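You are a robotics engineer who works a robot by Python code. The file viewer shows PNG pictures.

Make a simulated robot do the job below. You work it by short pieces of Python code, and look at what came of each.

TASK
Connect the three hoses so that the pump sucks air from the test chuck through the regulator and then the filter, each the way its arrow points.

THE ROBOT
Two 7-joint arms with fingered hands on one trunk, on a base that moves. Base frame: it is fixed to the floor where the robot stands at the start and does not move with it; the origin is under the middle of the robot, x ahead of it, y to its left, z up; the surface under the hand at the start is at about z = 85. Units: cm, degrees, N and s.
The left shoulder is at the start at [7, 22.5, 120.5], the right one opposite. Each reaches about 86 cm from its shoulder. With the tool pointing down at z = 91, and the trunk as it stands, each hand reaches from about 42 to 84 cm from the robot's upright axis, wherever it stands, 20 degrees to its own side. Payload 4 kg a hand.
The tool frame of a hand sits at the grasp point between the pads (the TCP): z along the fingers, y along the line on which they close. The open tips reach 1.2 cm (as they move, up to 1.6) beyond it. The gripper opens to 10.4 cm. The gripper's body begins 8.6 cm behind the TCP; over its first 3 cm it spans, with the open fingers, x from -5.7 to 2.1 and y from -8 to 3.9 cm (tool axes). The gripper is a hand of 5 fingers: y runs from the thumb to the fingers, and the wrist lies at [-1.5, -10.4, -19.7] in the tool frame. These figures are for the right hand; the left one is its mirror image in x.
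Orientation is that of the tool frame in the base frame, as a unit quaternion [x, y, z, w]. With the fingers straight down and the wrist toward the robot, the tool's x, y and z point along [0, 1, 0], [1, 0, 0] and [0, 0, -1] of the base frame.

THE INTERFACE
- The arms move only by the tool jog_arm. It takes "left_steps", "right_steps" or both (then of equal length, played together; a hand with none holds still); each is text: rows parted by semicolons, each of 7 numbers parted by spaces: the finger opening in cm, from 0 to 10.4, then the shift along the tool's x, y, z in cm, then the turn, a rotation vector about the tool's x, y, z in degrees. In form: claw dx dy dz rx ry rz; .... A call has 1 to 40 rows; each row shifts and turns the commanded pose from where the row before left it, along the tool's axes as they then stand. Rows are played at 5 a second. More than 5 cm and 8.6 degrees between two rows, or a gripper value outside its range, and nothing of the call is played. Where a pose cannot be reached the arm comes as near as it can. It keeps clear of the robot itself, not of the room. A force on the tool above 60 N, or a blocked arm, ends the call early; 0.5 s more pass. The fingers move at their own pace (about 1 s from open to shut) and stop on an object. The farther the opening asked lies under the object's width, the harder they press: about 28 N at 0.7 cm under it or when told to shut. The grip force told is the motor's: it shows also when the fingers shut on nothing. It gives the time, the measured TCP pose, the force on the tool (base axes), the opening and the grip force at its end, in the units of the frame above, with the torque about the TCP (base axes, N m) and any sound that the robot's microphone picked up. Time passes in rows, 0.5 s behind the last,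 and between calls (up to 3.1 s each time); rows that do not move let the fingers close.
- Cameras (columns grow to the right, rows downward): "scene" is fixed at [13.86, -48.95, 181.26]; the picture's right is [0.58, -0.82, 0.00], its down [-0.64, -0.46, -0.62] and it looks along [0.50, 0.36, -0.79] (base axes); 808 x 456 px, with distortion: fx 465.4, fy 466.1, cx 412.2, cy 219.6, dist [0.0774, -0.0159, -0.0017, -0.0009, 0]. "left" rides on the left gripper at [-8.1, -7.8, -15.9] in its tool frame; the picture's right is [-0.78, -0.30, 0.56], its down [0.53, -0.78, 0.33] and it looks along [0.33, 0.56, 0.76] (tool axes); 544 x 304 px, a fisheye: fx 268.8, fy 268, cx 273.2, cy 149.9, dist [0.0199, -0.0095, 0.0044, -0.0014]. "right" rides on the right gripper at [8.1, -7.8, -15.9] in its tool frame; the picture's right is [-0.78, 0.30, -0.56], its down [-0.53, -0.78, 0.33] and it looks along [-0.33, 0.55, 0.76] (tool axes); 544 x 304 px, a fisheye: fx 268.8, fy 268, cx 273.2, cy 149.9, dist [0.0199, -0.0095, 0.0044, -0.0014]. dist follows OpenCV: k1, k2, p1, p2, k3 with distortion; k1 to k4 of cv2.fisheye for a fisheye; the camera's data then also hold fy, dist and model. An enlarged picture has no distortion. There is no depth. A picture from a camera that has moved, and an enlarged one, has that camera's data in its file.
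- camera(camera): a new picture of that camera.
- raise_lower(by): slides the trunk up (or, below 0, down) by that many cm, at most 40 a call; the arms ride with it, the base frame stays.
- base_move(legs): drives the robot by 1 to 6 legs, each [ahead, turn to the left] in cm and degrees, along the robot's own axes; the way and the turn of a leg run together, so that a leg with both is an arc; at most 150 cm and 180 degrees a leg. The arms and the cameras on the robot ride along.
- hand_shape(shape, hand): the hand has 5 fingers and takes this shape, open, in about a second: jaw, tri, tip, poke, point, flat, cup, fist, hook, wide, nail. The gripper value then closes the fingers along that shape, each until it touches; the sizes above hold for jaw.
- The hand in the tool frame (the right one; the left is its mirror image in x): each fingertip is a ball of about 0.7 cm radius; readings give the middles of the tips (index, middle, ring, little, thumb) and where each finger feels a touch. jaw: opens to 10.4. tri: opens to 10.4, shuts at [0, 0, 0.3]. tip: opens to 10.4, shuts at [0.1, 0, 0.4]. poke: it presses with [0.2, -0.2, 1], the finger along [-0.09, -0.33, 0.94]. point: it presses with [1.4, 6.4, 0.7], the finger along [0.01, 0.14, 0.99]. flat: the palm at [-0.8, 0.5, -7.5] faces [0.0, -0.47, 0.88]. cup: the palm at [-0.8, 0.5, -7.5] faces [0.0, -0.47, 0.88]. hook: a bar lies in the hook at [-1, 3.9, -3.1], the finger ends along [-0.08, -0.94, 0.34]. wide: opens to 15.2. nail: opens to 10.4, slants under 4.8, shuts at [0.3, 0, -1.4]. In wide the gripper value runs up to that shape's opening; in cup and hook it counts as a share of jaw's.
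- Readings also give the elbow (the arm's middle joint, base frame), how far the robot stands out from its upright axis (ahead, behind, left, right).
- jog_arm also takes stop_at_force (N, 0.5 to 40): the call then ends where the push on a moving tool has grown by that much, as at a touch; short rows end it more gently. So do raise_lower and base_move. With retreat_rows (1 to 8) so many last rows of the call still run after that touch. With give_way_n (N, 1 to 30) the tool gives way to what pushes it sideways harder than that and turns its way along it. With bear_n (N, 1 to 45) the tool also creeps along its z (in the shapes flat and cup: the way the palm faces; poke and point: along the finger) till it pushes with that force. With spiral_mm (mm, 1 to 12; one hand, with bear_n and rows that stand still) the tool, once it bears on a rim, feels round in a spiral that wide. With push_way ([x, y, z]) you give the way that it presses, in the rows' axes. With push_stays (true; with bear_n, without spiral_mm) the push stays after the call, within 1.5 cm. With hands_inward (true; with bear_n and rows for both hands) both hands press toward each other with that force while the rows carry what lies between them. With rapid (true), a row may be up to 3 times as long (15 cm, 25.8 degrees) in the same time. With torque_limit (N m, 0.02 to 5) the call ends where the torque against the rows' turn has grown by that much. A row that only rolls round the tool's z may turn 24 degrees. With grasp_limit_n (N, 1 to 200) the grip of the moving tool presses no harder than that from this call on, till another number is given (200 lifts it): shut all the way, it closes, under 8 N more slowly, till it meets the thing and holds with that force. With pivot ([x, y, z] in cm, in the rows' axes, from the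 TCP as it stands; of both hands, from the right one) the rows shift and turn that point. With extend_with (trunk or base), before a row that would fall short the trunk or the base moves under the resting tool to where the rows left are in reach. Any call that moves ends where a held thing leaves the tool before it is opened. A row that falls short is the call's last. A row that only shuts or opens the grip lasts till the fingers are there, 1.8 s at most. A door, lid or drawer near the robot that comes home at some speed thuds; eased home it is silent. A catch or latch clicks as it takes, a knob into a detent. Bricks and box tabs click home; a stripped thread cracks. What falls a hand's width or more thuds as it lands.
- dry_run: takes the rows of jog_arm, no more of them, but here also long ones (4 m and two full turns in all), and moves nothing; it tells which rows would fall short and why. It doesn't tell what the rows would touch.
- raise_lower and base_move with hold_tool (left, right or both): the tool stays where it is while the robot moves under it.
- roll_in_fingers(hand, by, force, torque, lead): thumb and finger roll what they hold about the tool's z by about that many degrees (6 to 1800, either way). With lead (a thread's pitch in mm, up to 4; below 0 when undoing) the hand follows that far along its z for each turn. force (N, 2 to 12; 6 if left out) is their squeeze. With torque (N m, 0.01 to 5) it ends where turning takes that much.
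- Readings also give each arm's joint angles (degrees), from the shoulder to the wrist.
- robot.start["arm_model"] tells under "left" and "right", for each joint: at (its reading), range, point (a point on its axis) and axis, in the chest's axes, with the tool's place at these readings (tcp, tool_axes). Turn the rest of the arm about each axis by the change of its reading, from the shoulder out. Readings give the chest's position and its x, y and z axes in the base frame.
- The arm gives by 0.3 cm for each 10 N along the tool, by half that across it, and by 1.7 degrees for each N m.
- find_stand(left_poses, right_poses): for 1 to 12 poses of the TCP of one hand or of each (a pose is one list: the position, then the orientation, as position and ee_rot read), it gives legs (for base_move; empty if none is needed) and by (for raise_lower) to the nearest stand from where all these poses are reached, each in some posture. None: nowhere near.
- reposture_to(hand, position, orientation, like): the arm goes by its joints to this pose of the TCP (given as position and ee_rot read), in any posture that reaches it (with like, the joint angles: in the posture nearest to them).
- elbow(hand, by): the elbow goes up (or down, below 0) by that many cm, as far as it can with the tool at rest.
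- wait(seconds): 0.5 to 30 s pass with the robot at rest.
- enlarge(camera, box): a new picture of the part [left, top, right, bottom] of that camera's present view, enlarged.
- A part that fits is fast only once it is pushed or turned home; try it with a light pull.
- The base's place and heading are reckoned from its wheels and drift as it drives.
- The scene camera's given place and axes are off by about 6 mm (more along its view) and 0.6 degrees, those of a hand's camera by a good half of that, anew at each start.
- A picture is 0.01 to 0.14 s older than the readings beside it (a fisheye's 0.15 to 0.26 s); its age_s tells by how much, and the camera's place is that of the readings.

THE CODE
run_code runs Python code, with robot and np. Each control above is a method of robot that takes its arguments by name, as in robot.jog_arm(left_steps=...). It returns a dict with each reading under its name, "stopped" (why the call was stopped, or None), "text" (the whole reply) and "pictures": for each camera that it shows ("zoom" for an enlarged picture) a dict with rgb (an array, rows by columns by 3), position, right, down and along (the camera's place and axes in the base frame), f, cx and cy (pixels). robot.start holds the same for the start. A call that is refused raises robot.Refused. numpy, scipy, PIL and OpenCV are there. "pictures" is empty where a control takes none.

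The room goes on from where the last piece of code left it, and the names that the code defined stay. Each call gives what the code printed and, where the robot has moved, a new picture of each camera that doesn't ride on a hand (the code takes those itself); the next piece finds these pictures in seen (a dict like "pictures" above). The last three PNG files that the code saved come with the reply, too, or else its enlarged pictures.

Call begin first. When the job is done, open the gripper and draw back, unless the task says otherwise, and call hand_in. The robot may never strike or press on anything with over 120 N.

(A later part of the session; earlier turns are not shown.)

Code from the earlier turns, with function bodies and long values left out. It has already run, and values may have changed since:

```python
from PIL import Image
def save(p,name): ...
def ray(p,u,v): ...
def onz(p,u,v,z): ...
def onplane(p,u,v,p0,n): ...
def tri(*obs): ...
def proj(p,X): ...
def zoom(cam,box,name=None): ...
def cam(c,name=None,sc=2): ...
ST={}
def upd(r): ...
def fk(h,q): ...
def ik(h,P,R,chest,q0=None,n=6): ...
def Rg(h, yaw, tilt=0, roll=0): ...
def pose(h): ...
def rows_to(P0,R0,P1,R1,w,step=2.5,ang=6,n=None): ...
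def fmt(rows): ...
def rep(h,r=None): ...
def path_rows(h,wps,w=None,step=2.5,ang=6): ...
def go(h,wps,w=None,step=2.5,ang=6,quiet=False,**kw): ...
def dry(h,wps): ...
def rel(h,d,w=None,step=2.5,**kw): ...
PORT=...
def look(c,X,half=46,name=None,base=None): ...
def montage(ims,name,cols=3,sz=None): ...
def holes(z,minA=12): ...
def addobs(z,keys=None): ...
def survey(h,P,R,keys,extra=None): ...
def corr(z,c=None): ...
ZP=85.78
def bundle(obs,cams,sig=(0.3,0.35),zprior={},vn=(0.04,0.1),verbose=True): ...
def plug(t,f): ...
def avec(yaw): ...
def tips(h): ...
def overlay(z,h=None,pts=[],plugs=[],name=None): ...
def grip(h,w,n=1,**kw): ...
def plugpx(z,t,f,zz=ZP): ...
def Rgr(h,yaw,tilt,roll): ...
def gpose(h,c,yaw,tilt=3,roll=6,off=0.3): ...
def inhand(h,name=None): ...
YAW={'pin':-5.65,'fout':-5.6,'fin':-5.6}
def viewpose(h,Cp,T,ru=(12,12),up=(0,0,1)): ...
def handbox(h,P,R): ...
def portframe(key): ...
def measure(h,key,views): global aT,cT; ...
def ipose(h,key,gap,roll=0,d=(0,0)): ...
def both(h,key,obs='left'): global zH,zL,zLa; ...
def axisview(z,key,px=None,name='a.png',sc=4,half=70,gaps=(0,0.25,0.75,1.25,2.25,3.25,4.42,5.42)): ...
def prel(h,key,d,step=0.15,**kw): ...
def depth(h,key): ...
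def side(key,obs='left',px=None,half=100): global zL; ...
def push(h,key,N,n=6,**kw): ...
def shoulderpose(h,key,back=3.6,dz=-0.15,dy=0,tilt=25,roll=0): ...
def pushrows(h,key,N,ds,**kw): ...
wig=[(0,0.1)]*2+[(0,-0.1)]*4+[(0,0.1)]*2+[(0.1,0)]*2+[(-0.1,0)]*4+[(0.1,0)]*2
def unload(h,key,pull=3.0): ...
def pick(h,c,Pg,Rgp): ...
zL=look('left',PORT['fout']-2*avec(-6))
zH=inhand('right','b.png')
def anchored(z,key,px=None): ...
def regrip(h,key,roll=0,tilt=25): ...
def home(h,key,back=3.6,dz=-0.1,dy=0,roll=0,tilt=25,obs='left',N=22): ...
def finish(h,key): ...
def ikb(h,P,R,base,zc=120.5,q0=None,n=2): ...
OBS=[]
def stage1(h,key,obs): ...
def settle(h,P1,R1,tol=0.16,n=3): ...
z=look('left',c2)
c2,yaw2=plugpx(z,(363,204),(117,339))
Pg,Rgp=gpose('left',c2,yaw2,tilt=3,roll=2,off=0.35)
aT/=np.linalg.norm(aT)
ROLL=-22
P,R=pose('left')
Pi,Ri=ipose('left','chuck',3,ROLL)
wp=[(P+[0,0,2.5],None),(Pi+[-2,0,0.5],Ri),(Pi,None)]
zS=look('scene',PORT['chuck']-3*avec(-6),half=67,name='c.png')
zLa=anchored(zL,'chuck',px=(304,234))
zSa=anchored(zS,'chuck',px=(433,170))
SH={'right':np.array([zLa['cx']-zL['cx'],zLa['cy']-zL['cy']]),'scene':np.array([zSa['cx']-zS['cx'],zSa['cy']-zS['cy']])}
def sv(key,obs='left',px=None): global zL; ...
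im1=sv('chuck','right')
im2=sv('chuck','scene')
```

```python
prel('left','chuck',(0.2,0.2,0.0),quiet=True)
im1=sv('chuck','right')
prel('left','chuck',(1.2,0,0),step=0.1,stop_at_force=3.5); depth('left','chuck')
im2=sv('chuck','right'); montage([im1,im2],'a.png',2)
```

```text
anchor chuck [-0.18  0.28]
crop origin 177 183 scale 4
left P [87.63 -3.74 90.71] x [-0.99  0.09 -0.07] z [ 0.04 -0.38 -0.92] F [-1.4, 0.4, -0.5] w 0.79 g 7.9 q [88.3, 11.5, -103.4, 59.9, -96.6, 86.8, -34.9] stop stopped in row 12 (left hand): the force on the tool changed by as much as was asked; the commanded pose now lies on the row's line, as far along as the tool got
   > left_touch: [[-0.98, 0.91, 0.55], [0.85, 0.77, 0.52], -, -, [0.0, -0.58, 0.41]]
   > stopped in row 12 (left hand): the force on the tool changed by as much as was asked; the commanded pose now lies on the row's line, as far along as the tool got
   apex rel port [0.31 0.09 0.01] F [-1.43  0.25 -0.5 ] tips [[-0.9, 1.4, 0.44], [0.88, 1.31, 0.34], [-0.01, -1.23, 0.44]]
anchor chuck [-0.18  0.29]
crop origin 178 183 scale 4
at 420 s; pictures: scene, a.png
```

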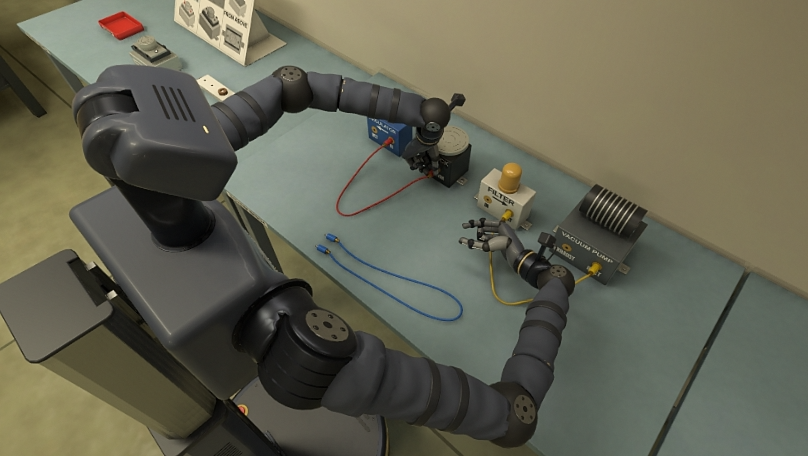

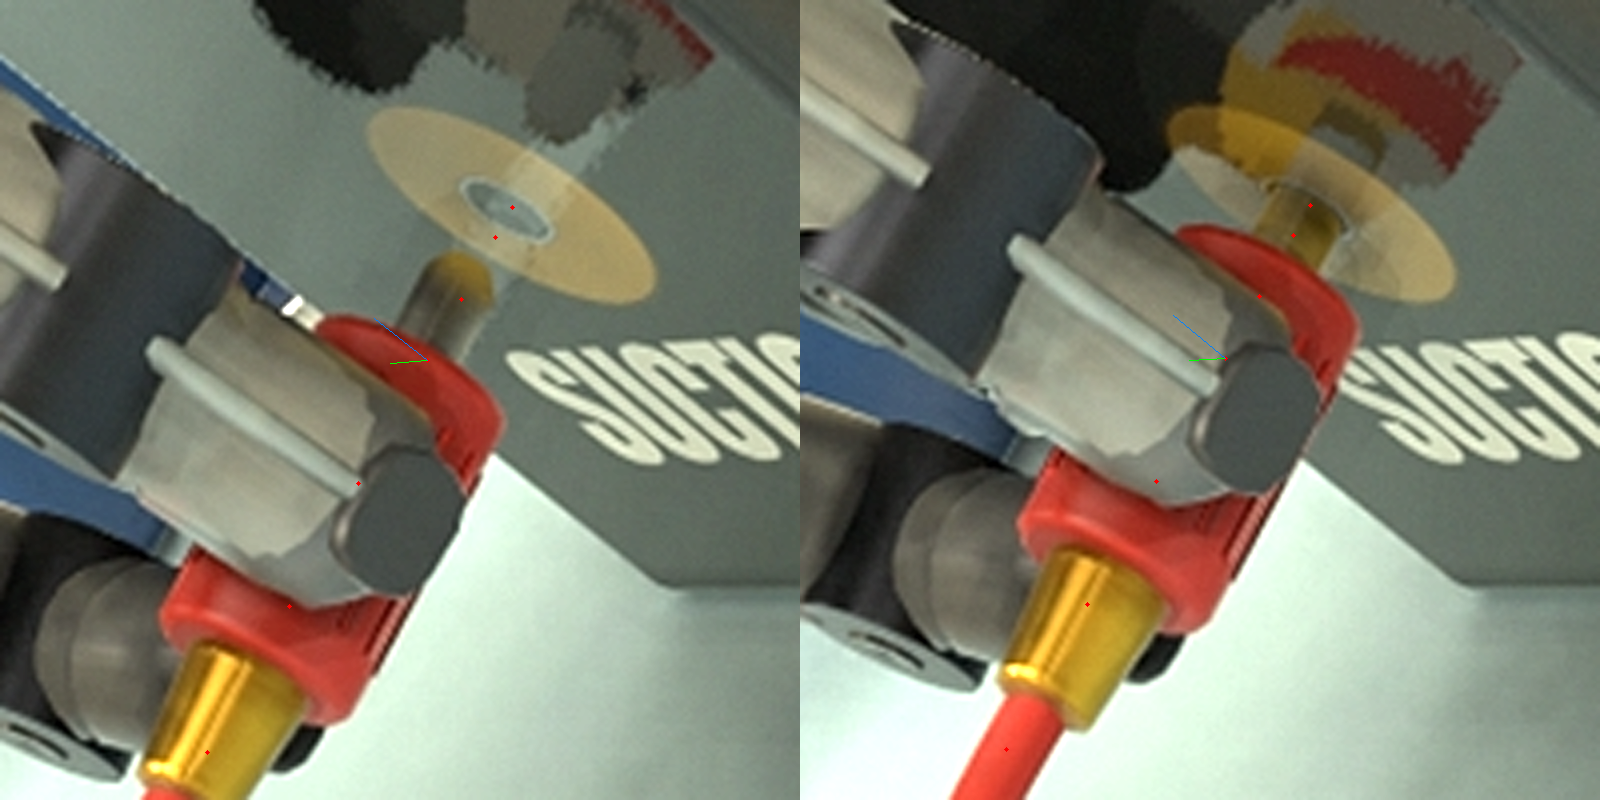

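```python
stage1('left','chuck','right'); print(ST['left_torque'])
Ps,Rs=shoulderpose('left','chuck',back=3.5,dz=-0.05,roll=-15); P,R=pose('left')
dry('left',[(P+[-2,0,3.5],None),(Ps+[0,1,4.5],Rs),(Ps,None),(Ps+[1.5,0,0],None)])
```

```text
left P [87.94 -3.71 90.59] x [-0.99  0.09 -0.08] z [ 0.04 -0.38 -0.92] F [-8.1, 3.1, 0.3] w 0.82 g 14.8 q [88.2, 11.0, -103.4, 58.8, -96.6, 86.7, -35.5] stop None
   > left_mean force: [-7.89, 2.89, -0.23]
   > left_touch: [[-0.94, 0.91, 0.54], [0.85, 0.75, 0.45], -, -, [0.05, -0.56, 0.38]]
  tips [[-0.79, 1.29, 0.45], [-0.01, -1.08, 0.27]]
   apex rel port [ 0.62  0.15 -0.11] F [-8.38  2.24  0.3 ] tips [[-0.79, 1.29, 0.45], [0.92, 1.19, 0.37], [-0.01, -1.08, 0.27]]
left P [87.99 -3.69 90.63] x [-0.99  0.09 -0.08] z [ 0.04 -0.38 -0.92] F [-10.7, 3.9, 1.4] w 0.79 g 18.0 q [88.2, 10.9, -103.4, 58.5, -96.6, 86.7, -35.5] stop None
   > left_mean force: [-10.64, 3.97, 0.36]
   > left_touch: [[-1.0, 0.92, 0.51], [0.99, 0.78, 0.47], -, -, [0.11, -0.56, 0.43]]
  tips [[-0.81, 1.35, 0.35], [-0.01, -1.08, 0.27]]
   apex rel port [ 0.67  0.18 -0.07] F [-11.05   2.76   1.4 ] tips [[-0.81, 1.35, 0.35], [0.97, 1.22, 0.38], [-0.01, -1.08, 0.27]]
anchor chuck [-0.18  0.29]
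crop origin 176 184 scale 4
  F [-10.65   2.05  -0.04] g 18.3
  F [-4.77  1.33  0.14] g 12.2
  F [-0.2  -0.9  -0.15] g 11.9
  F [ 0.62 -0.81 -0.01] g 11.6
  F [ 2.56 -0.32  0.18] g 12.0
anchor chuck [-0.18  0.29]
crop origin 178 184 scale 4
[0.05, -0.06, 0.0]
every row is in reach
left fingertips at the last pose, as now bent (base frame): [[88.6, -2.6, 89.8], [87.0, -2.7, 89.1], [82.6, -2.4, 95.0], [81.3, -2.4, 94.9], [87.6, -5.0, 90.2]]
at 433 s; pictures: scene, a.png
```

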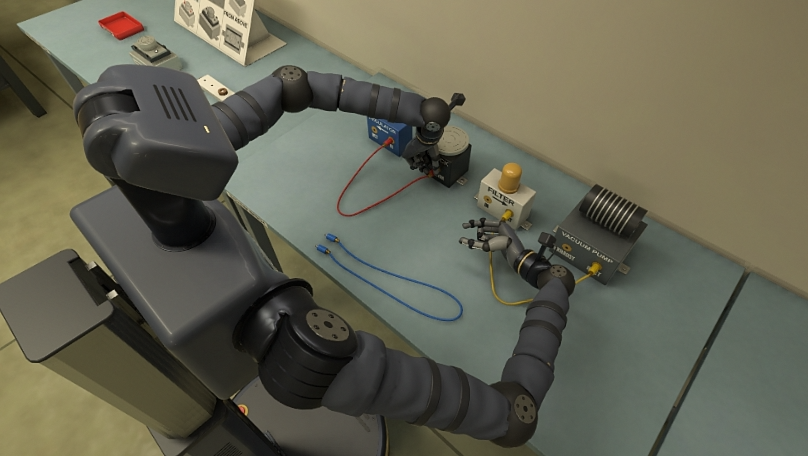

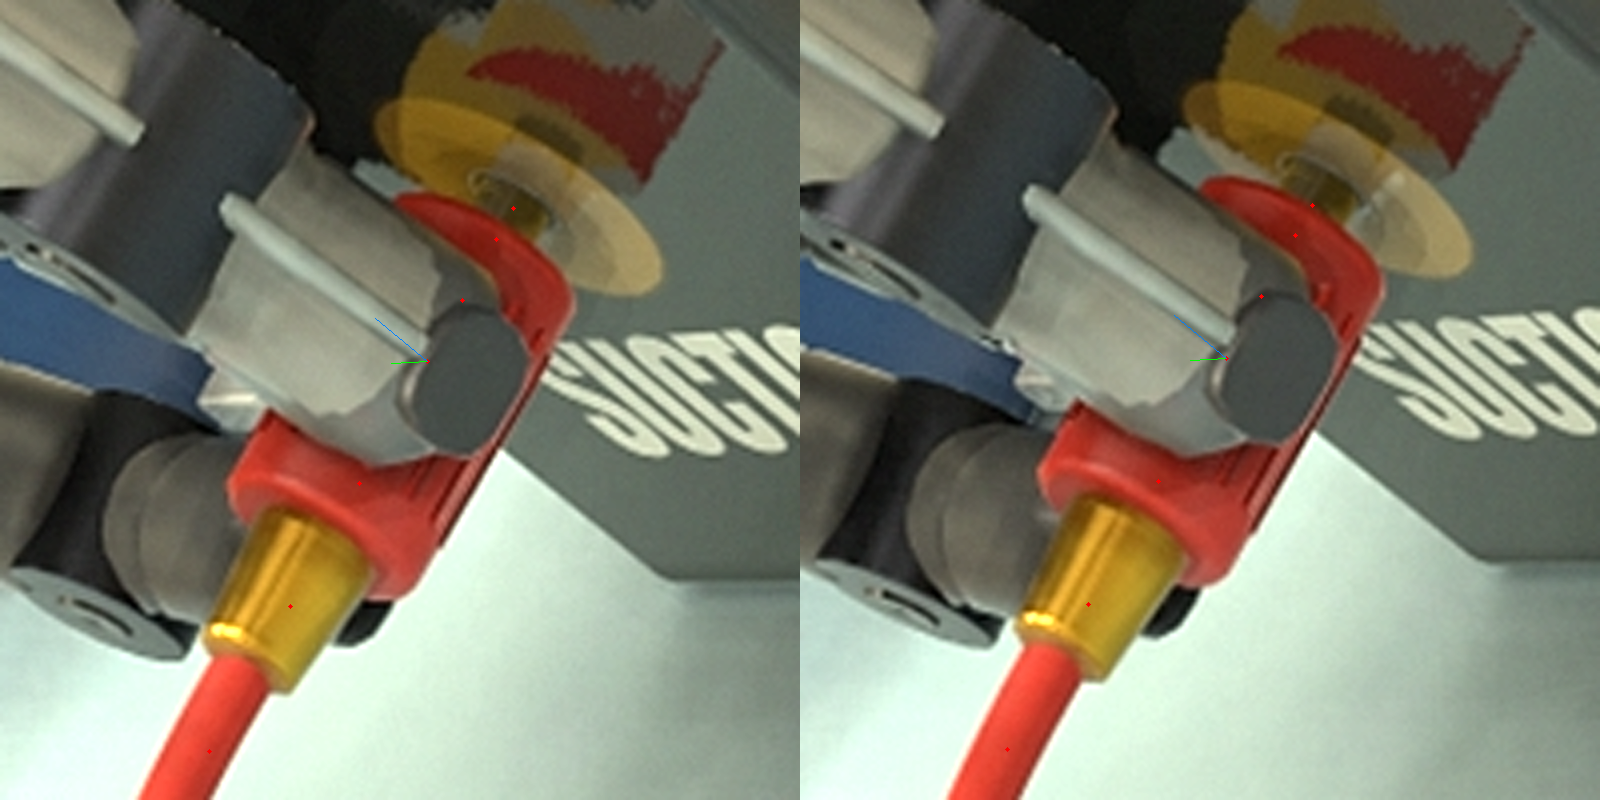

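```python
pushrows('left','chuck',11,[(0,0)]*5+wig+[(0,0)]*3,grasp_limit_n=18); depth('left','chuck'); print(ST['left_torque'])
im1=sv('chuck','right'); im2=sv('chuck','scene'); montage([im1,im2],'a.png',2)
```

```text
left P [87.98 -3.72 90.71] x [-0.99  0.09 -0.08] z [ 0.04 -0.38 -0.92] F [-9.6, 2.5, 0.8] w 0.78 g 18.2 q [88.2, 11.1, -103.4, 58.6, -96.8, 86.6, -35.6] stop None
   > left_mean force: [-10.31, 3.13, 1.43]
   > left_touch: [[-0.82, 0.83, 0.51], [1.05, 0.75, 0.52], -, -, [0.09, -0.72, 0.42]]
  tips [[-0.76, 1.26, 0.36], [0.1, -1.12, 0.26]]
   apex rel port [0.66 0.14 0.02] F [-9.81  1.48  0.8 ] tips [[-0.76, 1.26, 0.36], [1.17, 1.14, 0.45], [0.1, -1.12, 0.26]]
[-0.07, -0.31, 0.03]
anchor chuck [-0.18  0.29]
crop origin 174 184 scale 4
anchor chuck [-0.69 -0.94]
crop origin 292 101 scale 4
at 439 s; pictures: scene, a.png
```

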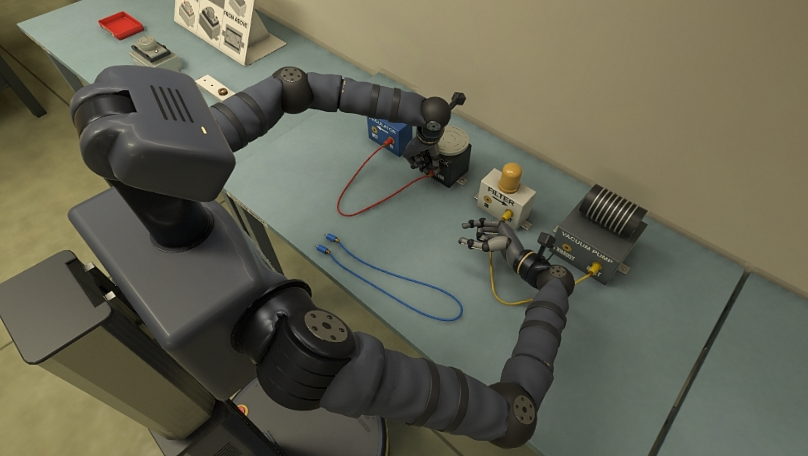

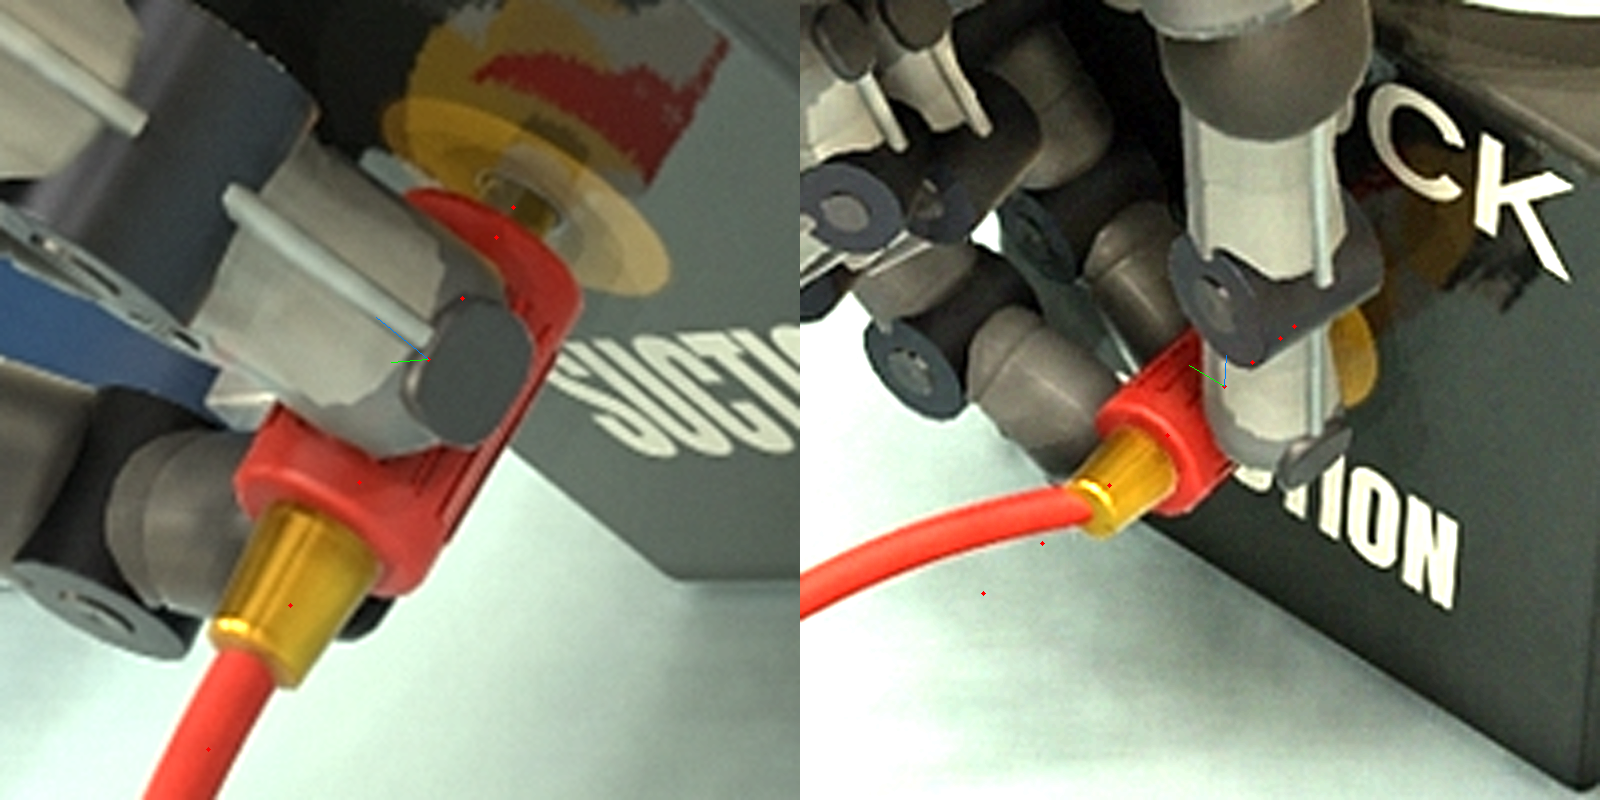

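```python
unload('left','chuck',pull=1.0)
z=regrip('left','chuck',roll=-15)
im1=sv('chuck','right'); im2=sv('chuck','scene'); montage([im1,im2],'b.png',2)
```

```text
F [-10.23   1.54   0.8 ] g 18.0
  F [-5.02  0.61  1.25] g 12.4
  F [-1.48  0.7  -0.76] g 11.8
  F [-1.02  0.49 -0.57] g 12.3
  F [ 1.95 -0.16  1.17] g 12.5
left P [87.83 -3.57 90.6 ] x [-0.99  0.09 -0.07] z [ 0.03 -0.38 -0.92] F [-0.1, 0.4, -0.3] w 3.34 g 0.1 q [88.3, 11.6, -103.3, 59.7, -96.7, 86.8, -35.1] stop None
   > left_mean force: [0.05, 0.27, 0.44]
   tips [[-0.89, 2.35, 0.42], [0.94, 2.32, 0.43], [2.45, -0.7, -5.66], [3.67, -0.87, -6.23], [0.03, -2.37, 0.23]]
left P [86.07 -2.56 94.7 ] x [-0.91 -0.01 -0.41] z [ 0.4  -0.28 -0.87] F [0.1, 0.4, 0.8] w 3.02 g 0.1 q [94.6, 15.0, -108.5, 82.5, -110.2, 90.0, -5.0] stop None
   > left_mean force: [0.06, 0.1, 0.02]
   tips [[0.04, 2.3, 0.39], [0.88, -0.43, -4.7], [2.49, -0.71, -5.43], [3.74, -0.73, -6.16], [0.02, -2.4, 0.28]]
anchor chuck [-0.18  0.28]
crop origin 177 181 scale 4
anchor chuck [-0.69 -0.94]
crop origin 292 101 scale 4
at 453 s; pictures: scene, a.png, b.png
```

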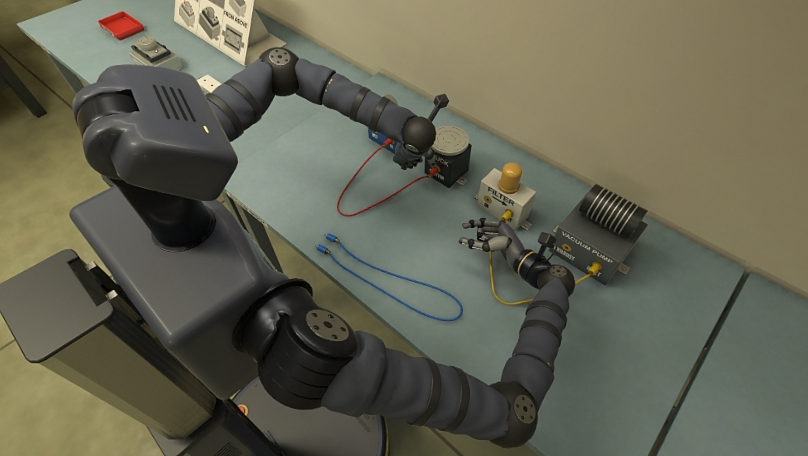

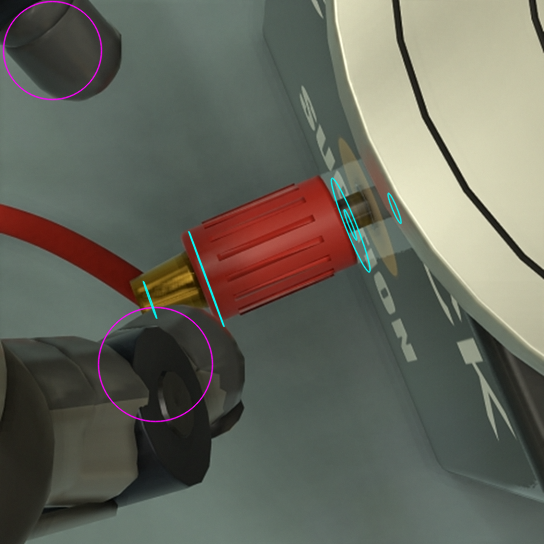

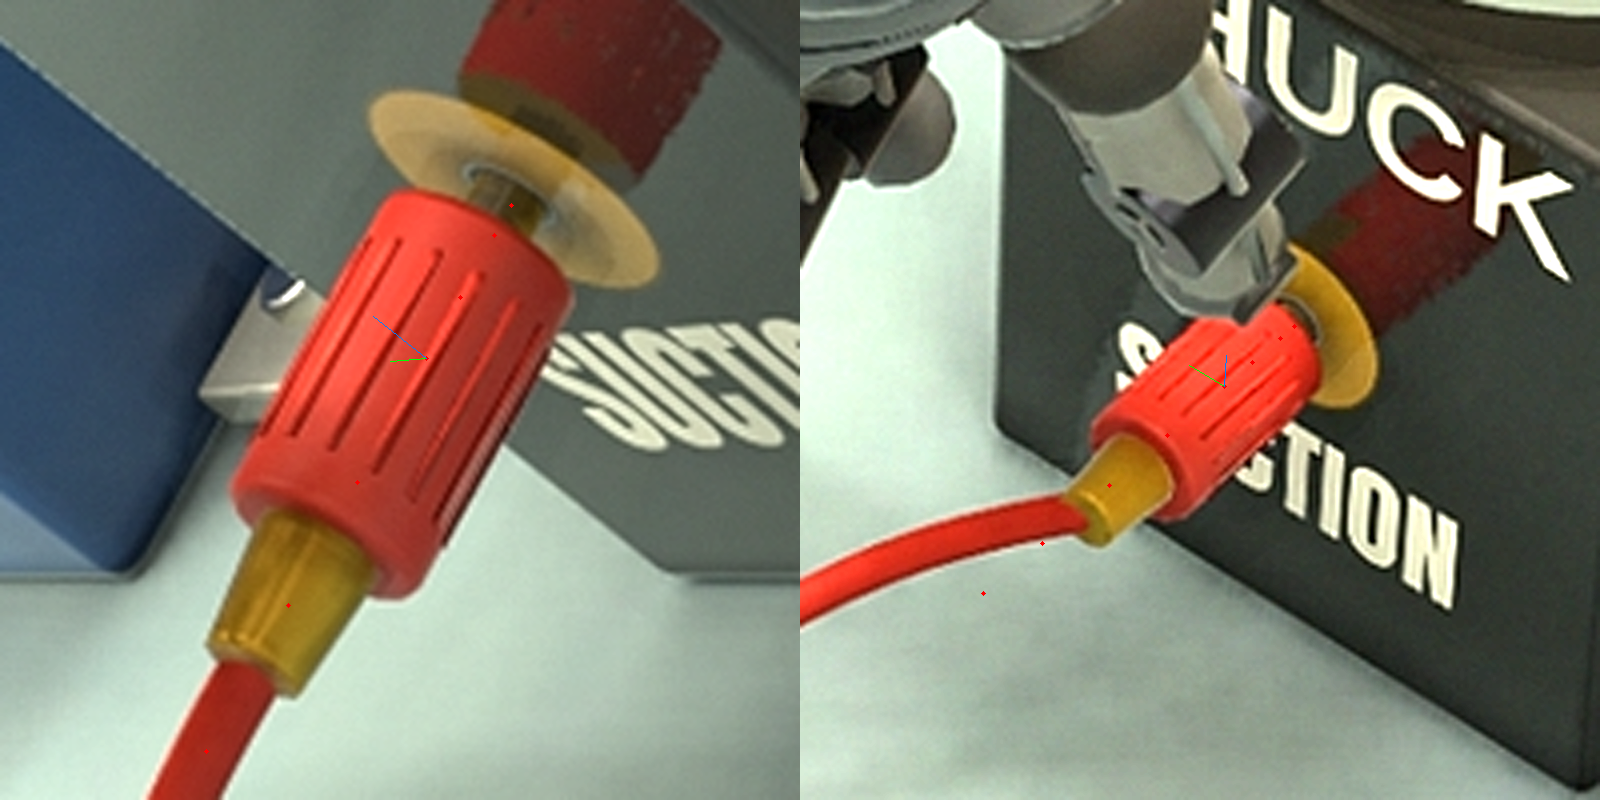

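```python
def pinch(h,key,back,dz,dy=0,roll=0,tilt=25):
    Ps,Rs=shoulderpose(h,key,back=back,dz=dz,dy=dy,roll=roll,tilt=tilt)
    r=go(h,[(Ps,Rs)],step=0.7,stop_at_force=3,quiet=True)
    if r['stopped']: return
    settle(h,Ps,Rs)
    grip(h,0,n=3,grasp_limit_n=8)
    return look(h,PORT[key]-2*avec(YAW[key]),name='a.png')
pinch('left','chuck',3.8,0.0,roll=-15)
im1=sv('chuck','right'); im2=sv('chuck','scene'); montage([im1,im2],'b.png',2)
```

```text
settled [-0.08 -0.12 -0.02]
left P [85.73 -3.88 90.16] x [-0.91 -0.01 -0.41] z [ 0.4  -0.27 -0.88] F [-0.9, 1.1, 0.6] w 0.01 g 7.7 q [90.0, 12.1, -110.3, 79.1, -112.9, 87.2, -3.1] stop None
   > left_mean force: [-0.49, 0.6, -0.11]
   > left_touch: [[-0.3, 0.49, 0.31], -, -, -, [-0.13, -0.35, 0.29]]
   tips [[-0.16, 0.89, 0.48], [0.89, -0.44, -5.53], [2.55, -0.91, -6.15], [3.6, -0.88, -6.8], [0.03, -0.89, 0.43]]
anchor chuck [-0.18  0.28]
crop origin 178 181 scale 4
anchor chuck [-0.69 -0.94]
crop origin 292 101 scale 4
at 459 s; pictures: scene, a.png, b.png
```

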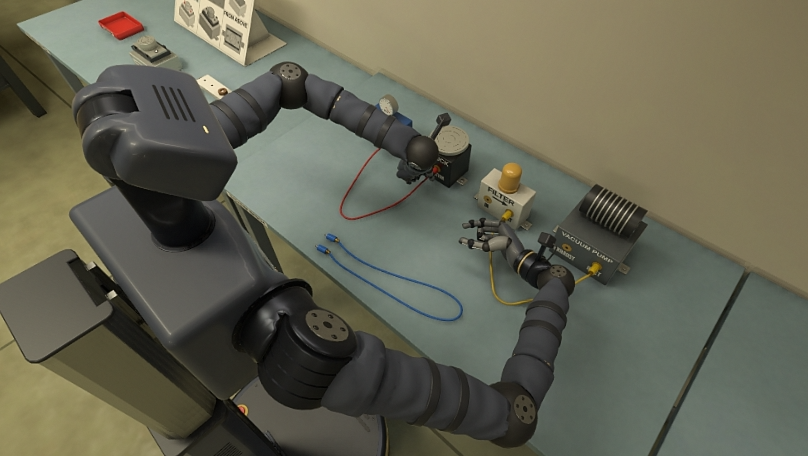

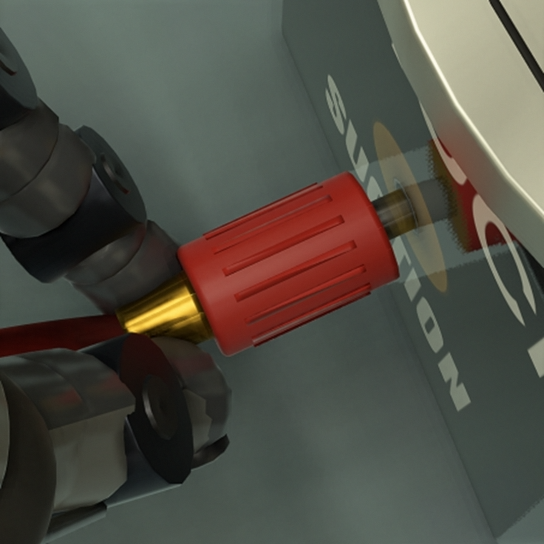

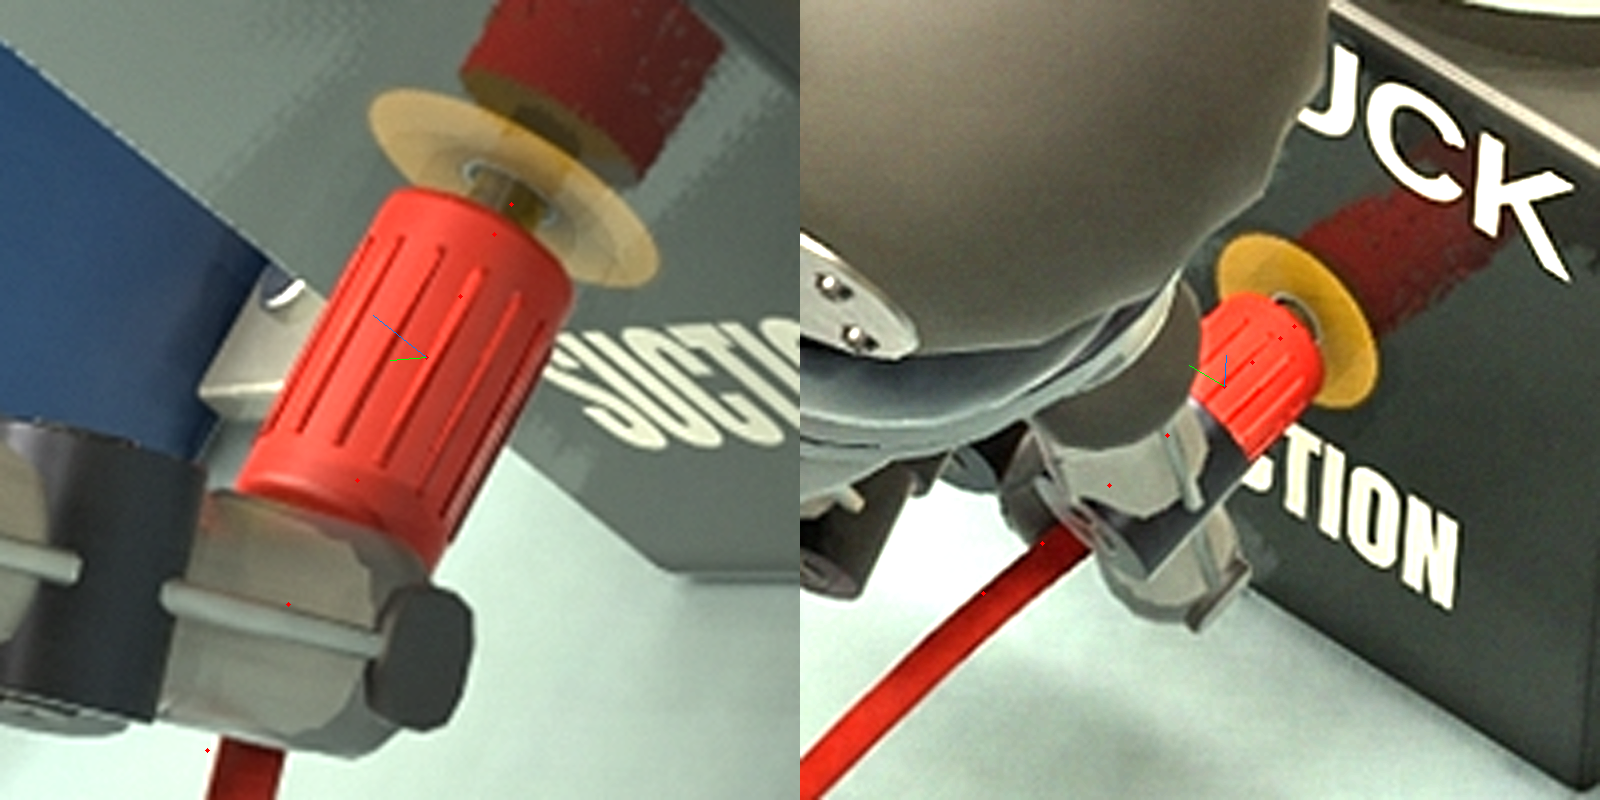

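```python
grip('left',2.4); prel('left','chuck',(0.08,0.1,0.18),quiet=True); grip('left',0,n=3,grasp_limit_n=8)
def drive(h,key,obs):
    s=1 if h=='right' else -1; ims=[]
    for N,ds,g in [(12,[(0,0)]*6+[(0.03*s,0.02)]*3+[(0,0)]*2,18),(14,wig+[(0,0)]*2,20),(20,[(0.03*s,0.02)]*3+[(0,0)]*3+wig+[(0,0)]*2,25)]:
        r=pushrows(h,key,N,ds,grasp_limit_n=g); ims.append(look(h,PORT[key]-2*avec(YAW[key])))
        if 'snap' in r['text']:
            r=pushrows(h,key,max(N,16),[(0,0)]*6); ims.append(look(h,PORT[key]-2*avec(YAW[key]))); break
    montage(ims,'a.png',2); Image.fromarray(sv(key,obs)).save('b.png')
drive('left','chuck','right')
```

```text
left P [85.86 -3.87 90.31] x [-0.91 -0.01 -0.41] z [ 0.4  -0.28 -0.88] F [0.5, 0.2, -0.4] w 2.55 g 0.0 q [90.0, 12.1, -110.3, 79.0, -112.9, 87.2, -3.1] stop None
   > left_mean force: [-0.85, 0.21, -0.4]
   tips [[-0.02, 1.92, 0.45], [0.85, -0.35, -4.68], [2.51, -0.7, -5.59], [3.74, -0.81, -6.21], [0.05, -2.04, 0.28]]
left P [85.85 -3.87 90.27] x [-0.91 -0.01 -0.41] z [ 0.4  -0.28 -0.88] F [-0.3, 0.6, -0.6] w 0.18 g 3.4 q [90.1, 12.2, -110.3, 78.9, -112.8, 87.2, -3.3] stop None
   > left_mean force: [-0.5, 0.25, -0.05]
   > left_touch: [[-0.26, 0.48, 0.47], -, -, -, [-0.01, -0.36, 0.26]]
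   tips [[-0.12, 0.88, 0.54], [0.74, -0.36, -5.39], [2.53, -0.64, -6.09], [3.55, -0.66, -6.73], [0.0, -1.04, 0.33]]
left P [86.57 -3.81 90.4 ] x [-0.92 -0.02 -0.4 ] z [ 0.39 -0.28 -0.88] F [-10.0, 4.1, 1.1] w 0.08 g 18.2 q [89.9, 11.6, -110.0, 76.2, -112.1, 86.7, -5.2] stop None
   > left_mean force: [-8.73, 3.53, -0.05]
   > left_touch: [[-0.2, 0.71, 0.52], -, -, -, [0.13, -0.14, 0.18]]
   > heard: snap
  tips [[-0.1, 0.93, 0.47], [0.2, -0.68, 0.23]]
left P [86.68 -3.82 90.2 ] x [-0.92 -0.02 -0.4 ] z [ 0.39 -0.28 -0.88] F [-14.9, 4.7, -0.4] w 0.07 g 18.3 q [89.7, 11.2, -110.0, 75.3, -111.9, 86.6, -5.8] stop None
   > left_mean force: [-13.08, 4.16, 0.07]
   > left_touch: [[-0.22, 0.72, 0.49], -, -, -, [0.24, -0.3, 0.23]]
  tips [[-0.1, 0.93, 0.47], [0.2, -0.68, 0.23]]
anchor chuck [-0.18  0.29]
crop origin 174 182 scale 4
at 467 s; pictures: scene, a.png, b.png
```

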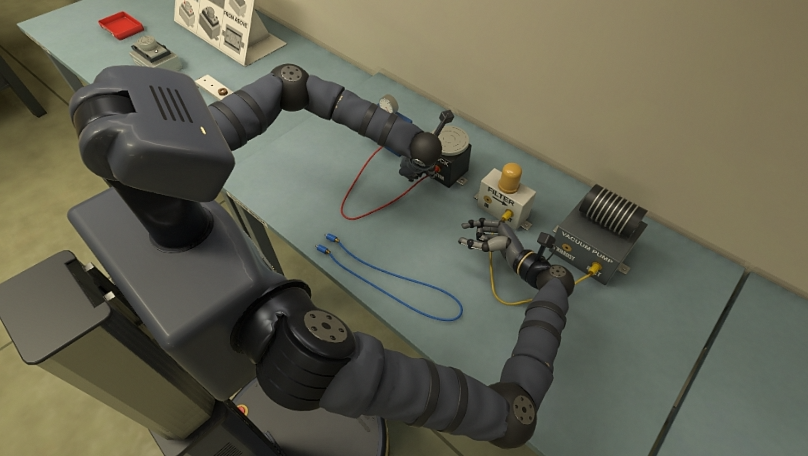

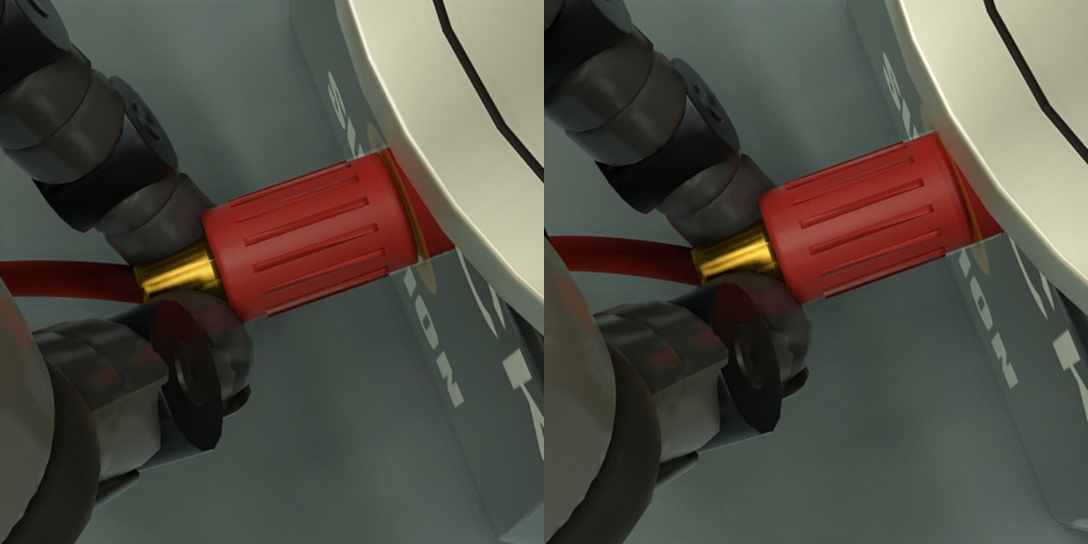

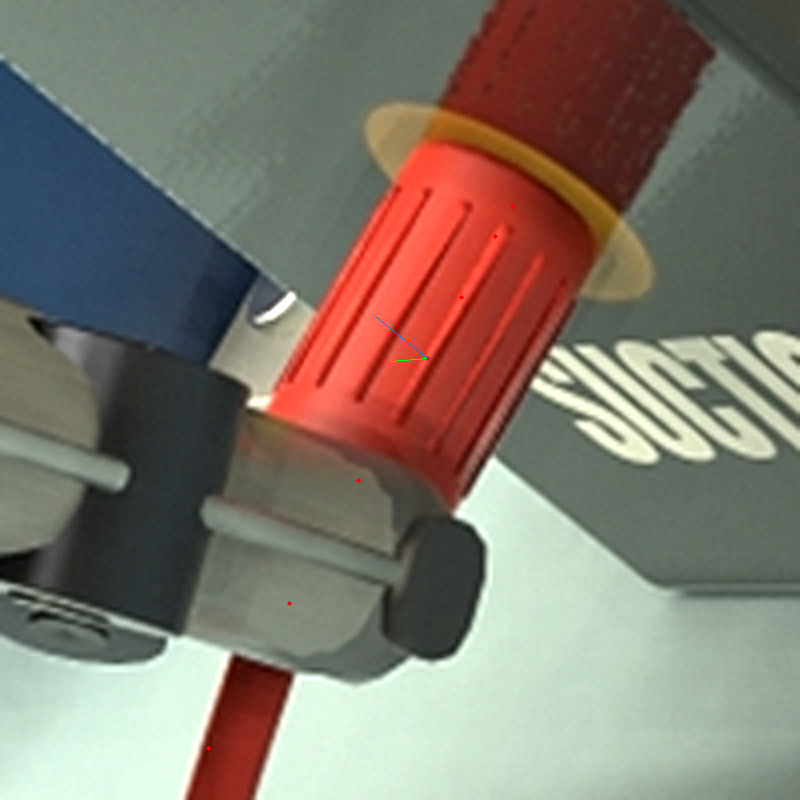

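```python
finish('left','chuck')
P,R=pose('left')
wp=[(P+[-5,2,5],None),((70,18,106),Rg('left',-90))]
dry('left',wp); go('left',wp)
P,R=pose('right')
wp=[(P+[-3,-3,8],None),((68,-32,106),Rg('right',90))]
dry('right',wp); go('right',wp)
qR=[65,25,-60,60,40,-105,125]
for base in [(18,0,0),(19,0,8),(20,0,12),(17,0,12)]:
    print(base)
    for nm,P,yaw,t,ro in [('fin',(86.2,-20.3,90.6),-12,3,10),('fin',(83,-20,90.6),-12,3,10),('finS',(84.5,-20,90.3),-6,25,5),('b1',(58,6,86.2),98,3,0),('b2',(54,6,86.2),98,3,0),('relay',(62,-6,86.2),5,3,0)]:
        print('   ',nm,ro,ikb('right',P,Rg('right',yaw,t,ro),base,q0=qR,n=1))
```

```text
F [-16.11   3.09   0.02] g 18.0
  F [-9.25  0.62  0.14] g 12.3
  F [-3.85  0.9  -0.33] g 12.0
  F [-2.38  1.1   0.27] g 12.6
  F [ 2.35  0.23 -0.39] g 6.5
left P [86.46 -3.7  90.54] x [-0.91 -0.02 -0.41] z [ 0.4  -0.28 -0.88] F [-0.2, -0.6, -0.1] w 3.34 g 0.0 q [90.1, 12.1, -110.1, 77.7, -112.6, 87.0, -4.1] stop None
   > left_mean force: [0.15, 0.07, -0.42]
   tips [[-0.09, 2.32, 0.42], [0.92, -0.44, -4.77], [2.53, -0.7, -5.47], [3.65, -0.75, -6.19], [0.01, -2.37, 0.31]]
left P [85.84 -3.53 94.94] x [-0.91 -0.02 -0.41] z [ 0.4  -0.28 -0.88] F [-0.5, 1.2, -0.3] w 3.34 g 0.1 q [94.4, 13.8, -107.8, 81.9, -109.8, 90.9, -4.4] stop None
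every row is in reach
left fingertips at the last pose, as now bent (base frame): [[72.3, 18.0, 105.6], [69.5, 18.9, 110.8], [69.2, 20.5, 111.5], [69.1, 21.7, 112.1], [67.5, 18.0, 105.7]]
left P [ 69.9   17.94 105.92] x [-0.  1.  0.] z [ 0.  0. -1.] F [-0.3, -0.2, -0.8] w 3.34 g 0.1 q [122.9, 72.2, -114.3, 138.9, -114.5, 78.9, -101.2] stop None
every row is in reach
right fingertips at the last pose, as now bent (base frame): [[70.4, -32.0, 105.5], [67.7, -32.9, 110.7], [67.3, -34.5, 111.6], [67.2, -35.6, 112.2], [65.7, -32.0, 105.7]]
right P [ 68.05 -32.01 106.09] x [-0.  1.  0.] z [ 0.01  0.   -1.  ] F [-0.4, -0.8, 0.3] w 3.0 g 0.1 q [77.5, 63.5, -65.5, 124.5, 64.7, -79.3, 49.3] stop None
(18, 0, 0)
    fin 10 (0.0, [84, 10, -98, 40, 71, -97, 134], 18)
    fin 10 (0.0, [85, 17, -97, 56, 72, -99, 142], 16)
    finS 5 (0.0, [60, 18, -62, 74, 19, -108, 143], 7)
    b1 0 (0.0, [67, 13, -99, 117, 27, -91, 99], 24)
    b2 0 (0.0, [68, 11, -103, 122, 27, -96, 107], 19)
    relay 0 (1.18, [76, 10, -100, 96, 68, -115, 172], 0)
(19, 0, 8)
    fin 10 (0.0, [87, 28, -102, 60, 76, -97, 144], 18)
    fin 10 (0.0, [87, 33, -102, 71, 76, -99, 151], 16)
    finS 5 (0.0, [62, 34, -70, 86, 31, -110, 154], 5)
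    b1 0 (0.0, [68, 20, -101, 124, 27, -95, 107], 20)
    b2 0 (0.0, [70, 16, -106, 129, 27, -100, 116], 15)
    relay 0 (3.68, [74, 22, -97, 102, 68, -115, 172], 0)
(20, 0, 12)
    fin 10 (0.0, [86, 37, -99, 70, 74, -99, 148], 16)
    fin 10 (0.0, [89, 41, -104, 79, 77, -99, 155], 16)
    finS 5 (0.0, [66, 43, -77, 93, 39, -109, 161], 6)
    b1 0 (0.0, [69, 23, -103, 128, 26, -98, 112], 16)
    b2 0 (0.0, [71, 18, -109, 132, 27, -102, 121], 12)
    relay 0 (5.12, [71, 29, -95, 107, 67, -115, 172], 0)
(17, 0, 12)
    fin 10 (0.0, [85, 32, -99, 58, 74, -98, 142], 17)
    fin 10 (0.0, [88, 37, -102, 70, 76, -98, 149], 17)
    finS 5 (0.0, [59, 38, -64, 85, 29, -109, 151], 6)
    b1 0 (0.0, [67, 26, -99, 125, 26, -94, 106], 19)
    b2 0 (0.0, [69, 22, -104, 129, 26, -99, 114], 15)
    relay 0 (3.24, [73, 27, -96, 103, 67, -115, 172], 0)
at 484 s; pictures: scene, a.png
```

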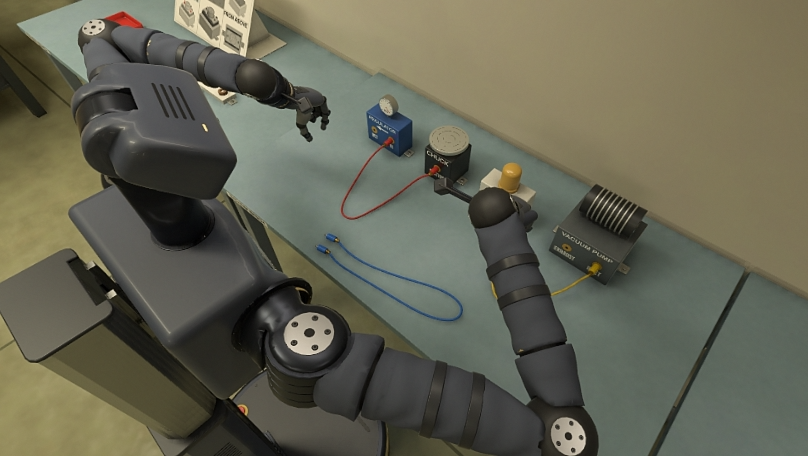

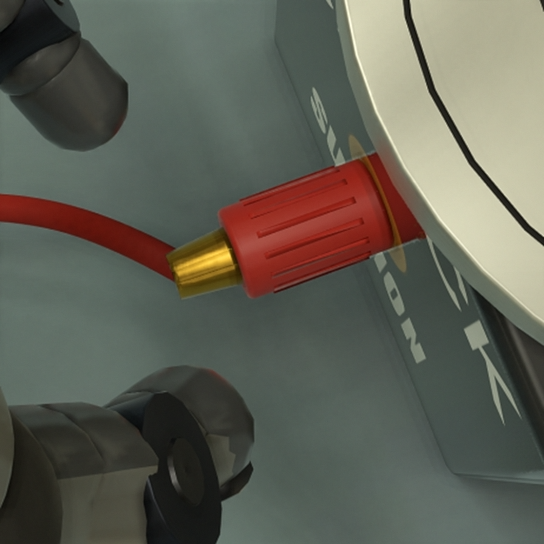

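```python
r=upd(robot.base_move(legs=[[-4.5,0],[0,14]])); print(r['stopped'],r['robot x, y, heading']); rep('left'); rep('right')
P,R=pose('left')
go('left',[((68,40,108),Rg('left',-86))])
upd(robot.hand_shape(shape='tri',hand='right')); grip('right',2.6,n=4,grasp_limit_n=200)
OBS2=OBS; OBS=[]; YV=[]; allz=[]
PORT['fin']=np.array([87.95,-20.6,90.0])
for P,yaw,t in [((70,-22,100),90,5),((76,-28,97),60,10),((74,-22,97),25,25)]:
    p,o=survey('right',np.array(P),Rg('right',yaw,t),['fin']); allz.append(p); rep('right')
wp=[((66,-10,98),Rg('right',90)),((56,2,95),Rg('right',95))]
dry('right',wp)
go('right',wp); upd(robot.wait(seconds=0.5))
p=cam('right','a.png'); z=look('right',(56.3,5.8,ZP),base=p,name='b.png'); print(len(OBS))
```

```text
None [18.45, -0.15, 4.1]
left P [ 59.38  29.65 106.04] x [-0.25  0.97  0.  ] z [-0.  0. -1.] F [0.4, -0.6, 1.5] w 3.34 g 0.1 q [122.9, 72.2, -114.2, 138.8, -114.4, 79.0, -101.2] stop None
right P [ 69.76 -19.32 105.97] x [-0.25  0.97  0.  ] z [ 0.  0. -1.] F [0.5, 0.7, -0.9] w 3.0 g 0.1 q [77.6, 63.3, -65.5, 124.3, 64.8, -79.7, 49.1] stop None
left P [ 67.87  40.1  108.08] x [-0.07  1.    0.  ] z [-0.01 -0.   -1.  ] F [-0.1, 0.0, 0.5] w 3.34 g 0.0 q [120.2, 76.2, -111.8, 112.3, -102.9, 64.7, -140.8] stop None
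right P [ 69.65 -19.19 106.02] x [-0.25  0.97 -0.  ] z [ 0. -0. -1.] F [0.2, 0.1, 0.9] w 2.58 g 0.0 q [77.6, 63.3, -65.5, 124.3, 64.8, -79.7, 49.1] stop None
   > right_mean force: [0.13, -0.01, -0.03]
   tips [[0.83, 2.03, 0.34], [-0.88, 2.01, 0.4], [-2.45, -0.67, -5.53], [-3.64, -0.79, -6.22], [0.05, -2.12, 0.3]]
right P [ 70.04 -22.05  99.99] x [-0.    1.    0.09] z [ 0.    0.09 -1.  ] F [0.6, 0.2, -0.2] w 2.61 g 0.2 q [68.1, 68.2, -67.6, 125.5, 54.4, -73.7, 64.0] stop None
right P [ 76.02 -28.06  97.12] x [0.49 0.85 0.17] z [ 0.09  0.15 -0.98] F [1.2, -0.4, 0.2] w 2.61 g 0.2 q [64.3, 64.4, -67.9, 113.8, 43.8, -79.1, 87.0] stop None
right P [ 73.99 -21.87  96.82] x [0.82 0.38 0.42] z [ 0.38  0.18 -0.91] F [-0.1, 0.4, -0.1] w 2.61 g 0.0 q [60.4, 50.3, -67.2, 120.9, 29.8, -107.0, 132.9] stop None
every row is in reach
right fingertips at the last pose, as now bent (base frame): [[58.0, 2.9, 94.7], [58.1, 1.2, 94.7], [55.5, -0.6, 100.7], [55.5, -1.7, 101.3], [54.0, 1.8, 94.8]]
right P [56.07  1.98 95.17] x [-0.09  1.   -0.  ] z [ 0.01 -0.   -1.  ] F [0.3, 0.2, -2.0] w 2.61 g 0.1 q [76.1, 19.1, -91.1, 133.0, 40.6, -107.5, 105.2] stop None
3
at 501 s; pictures: scene, a.png, b.png
```

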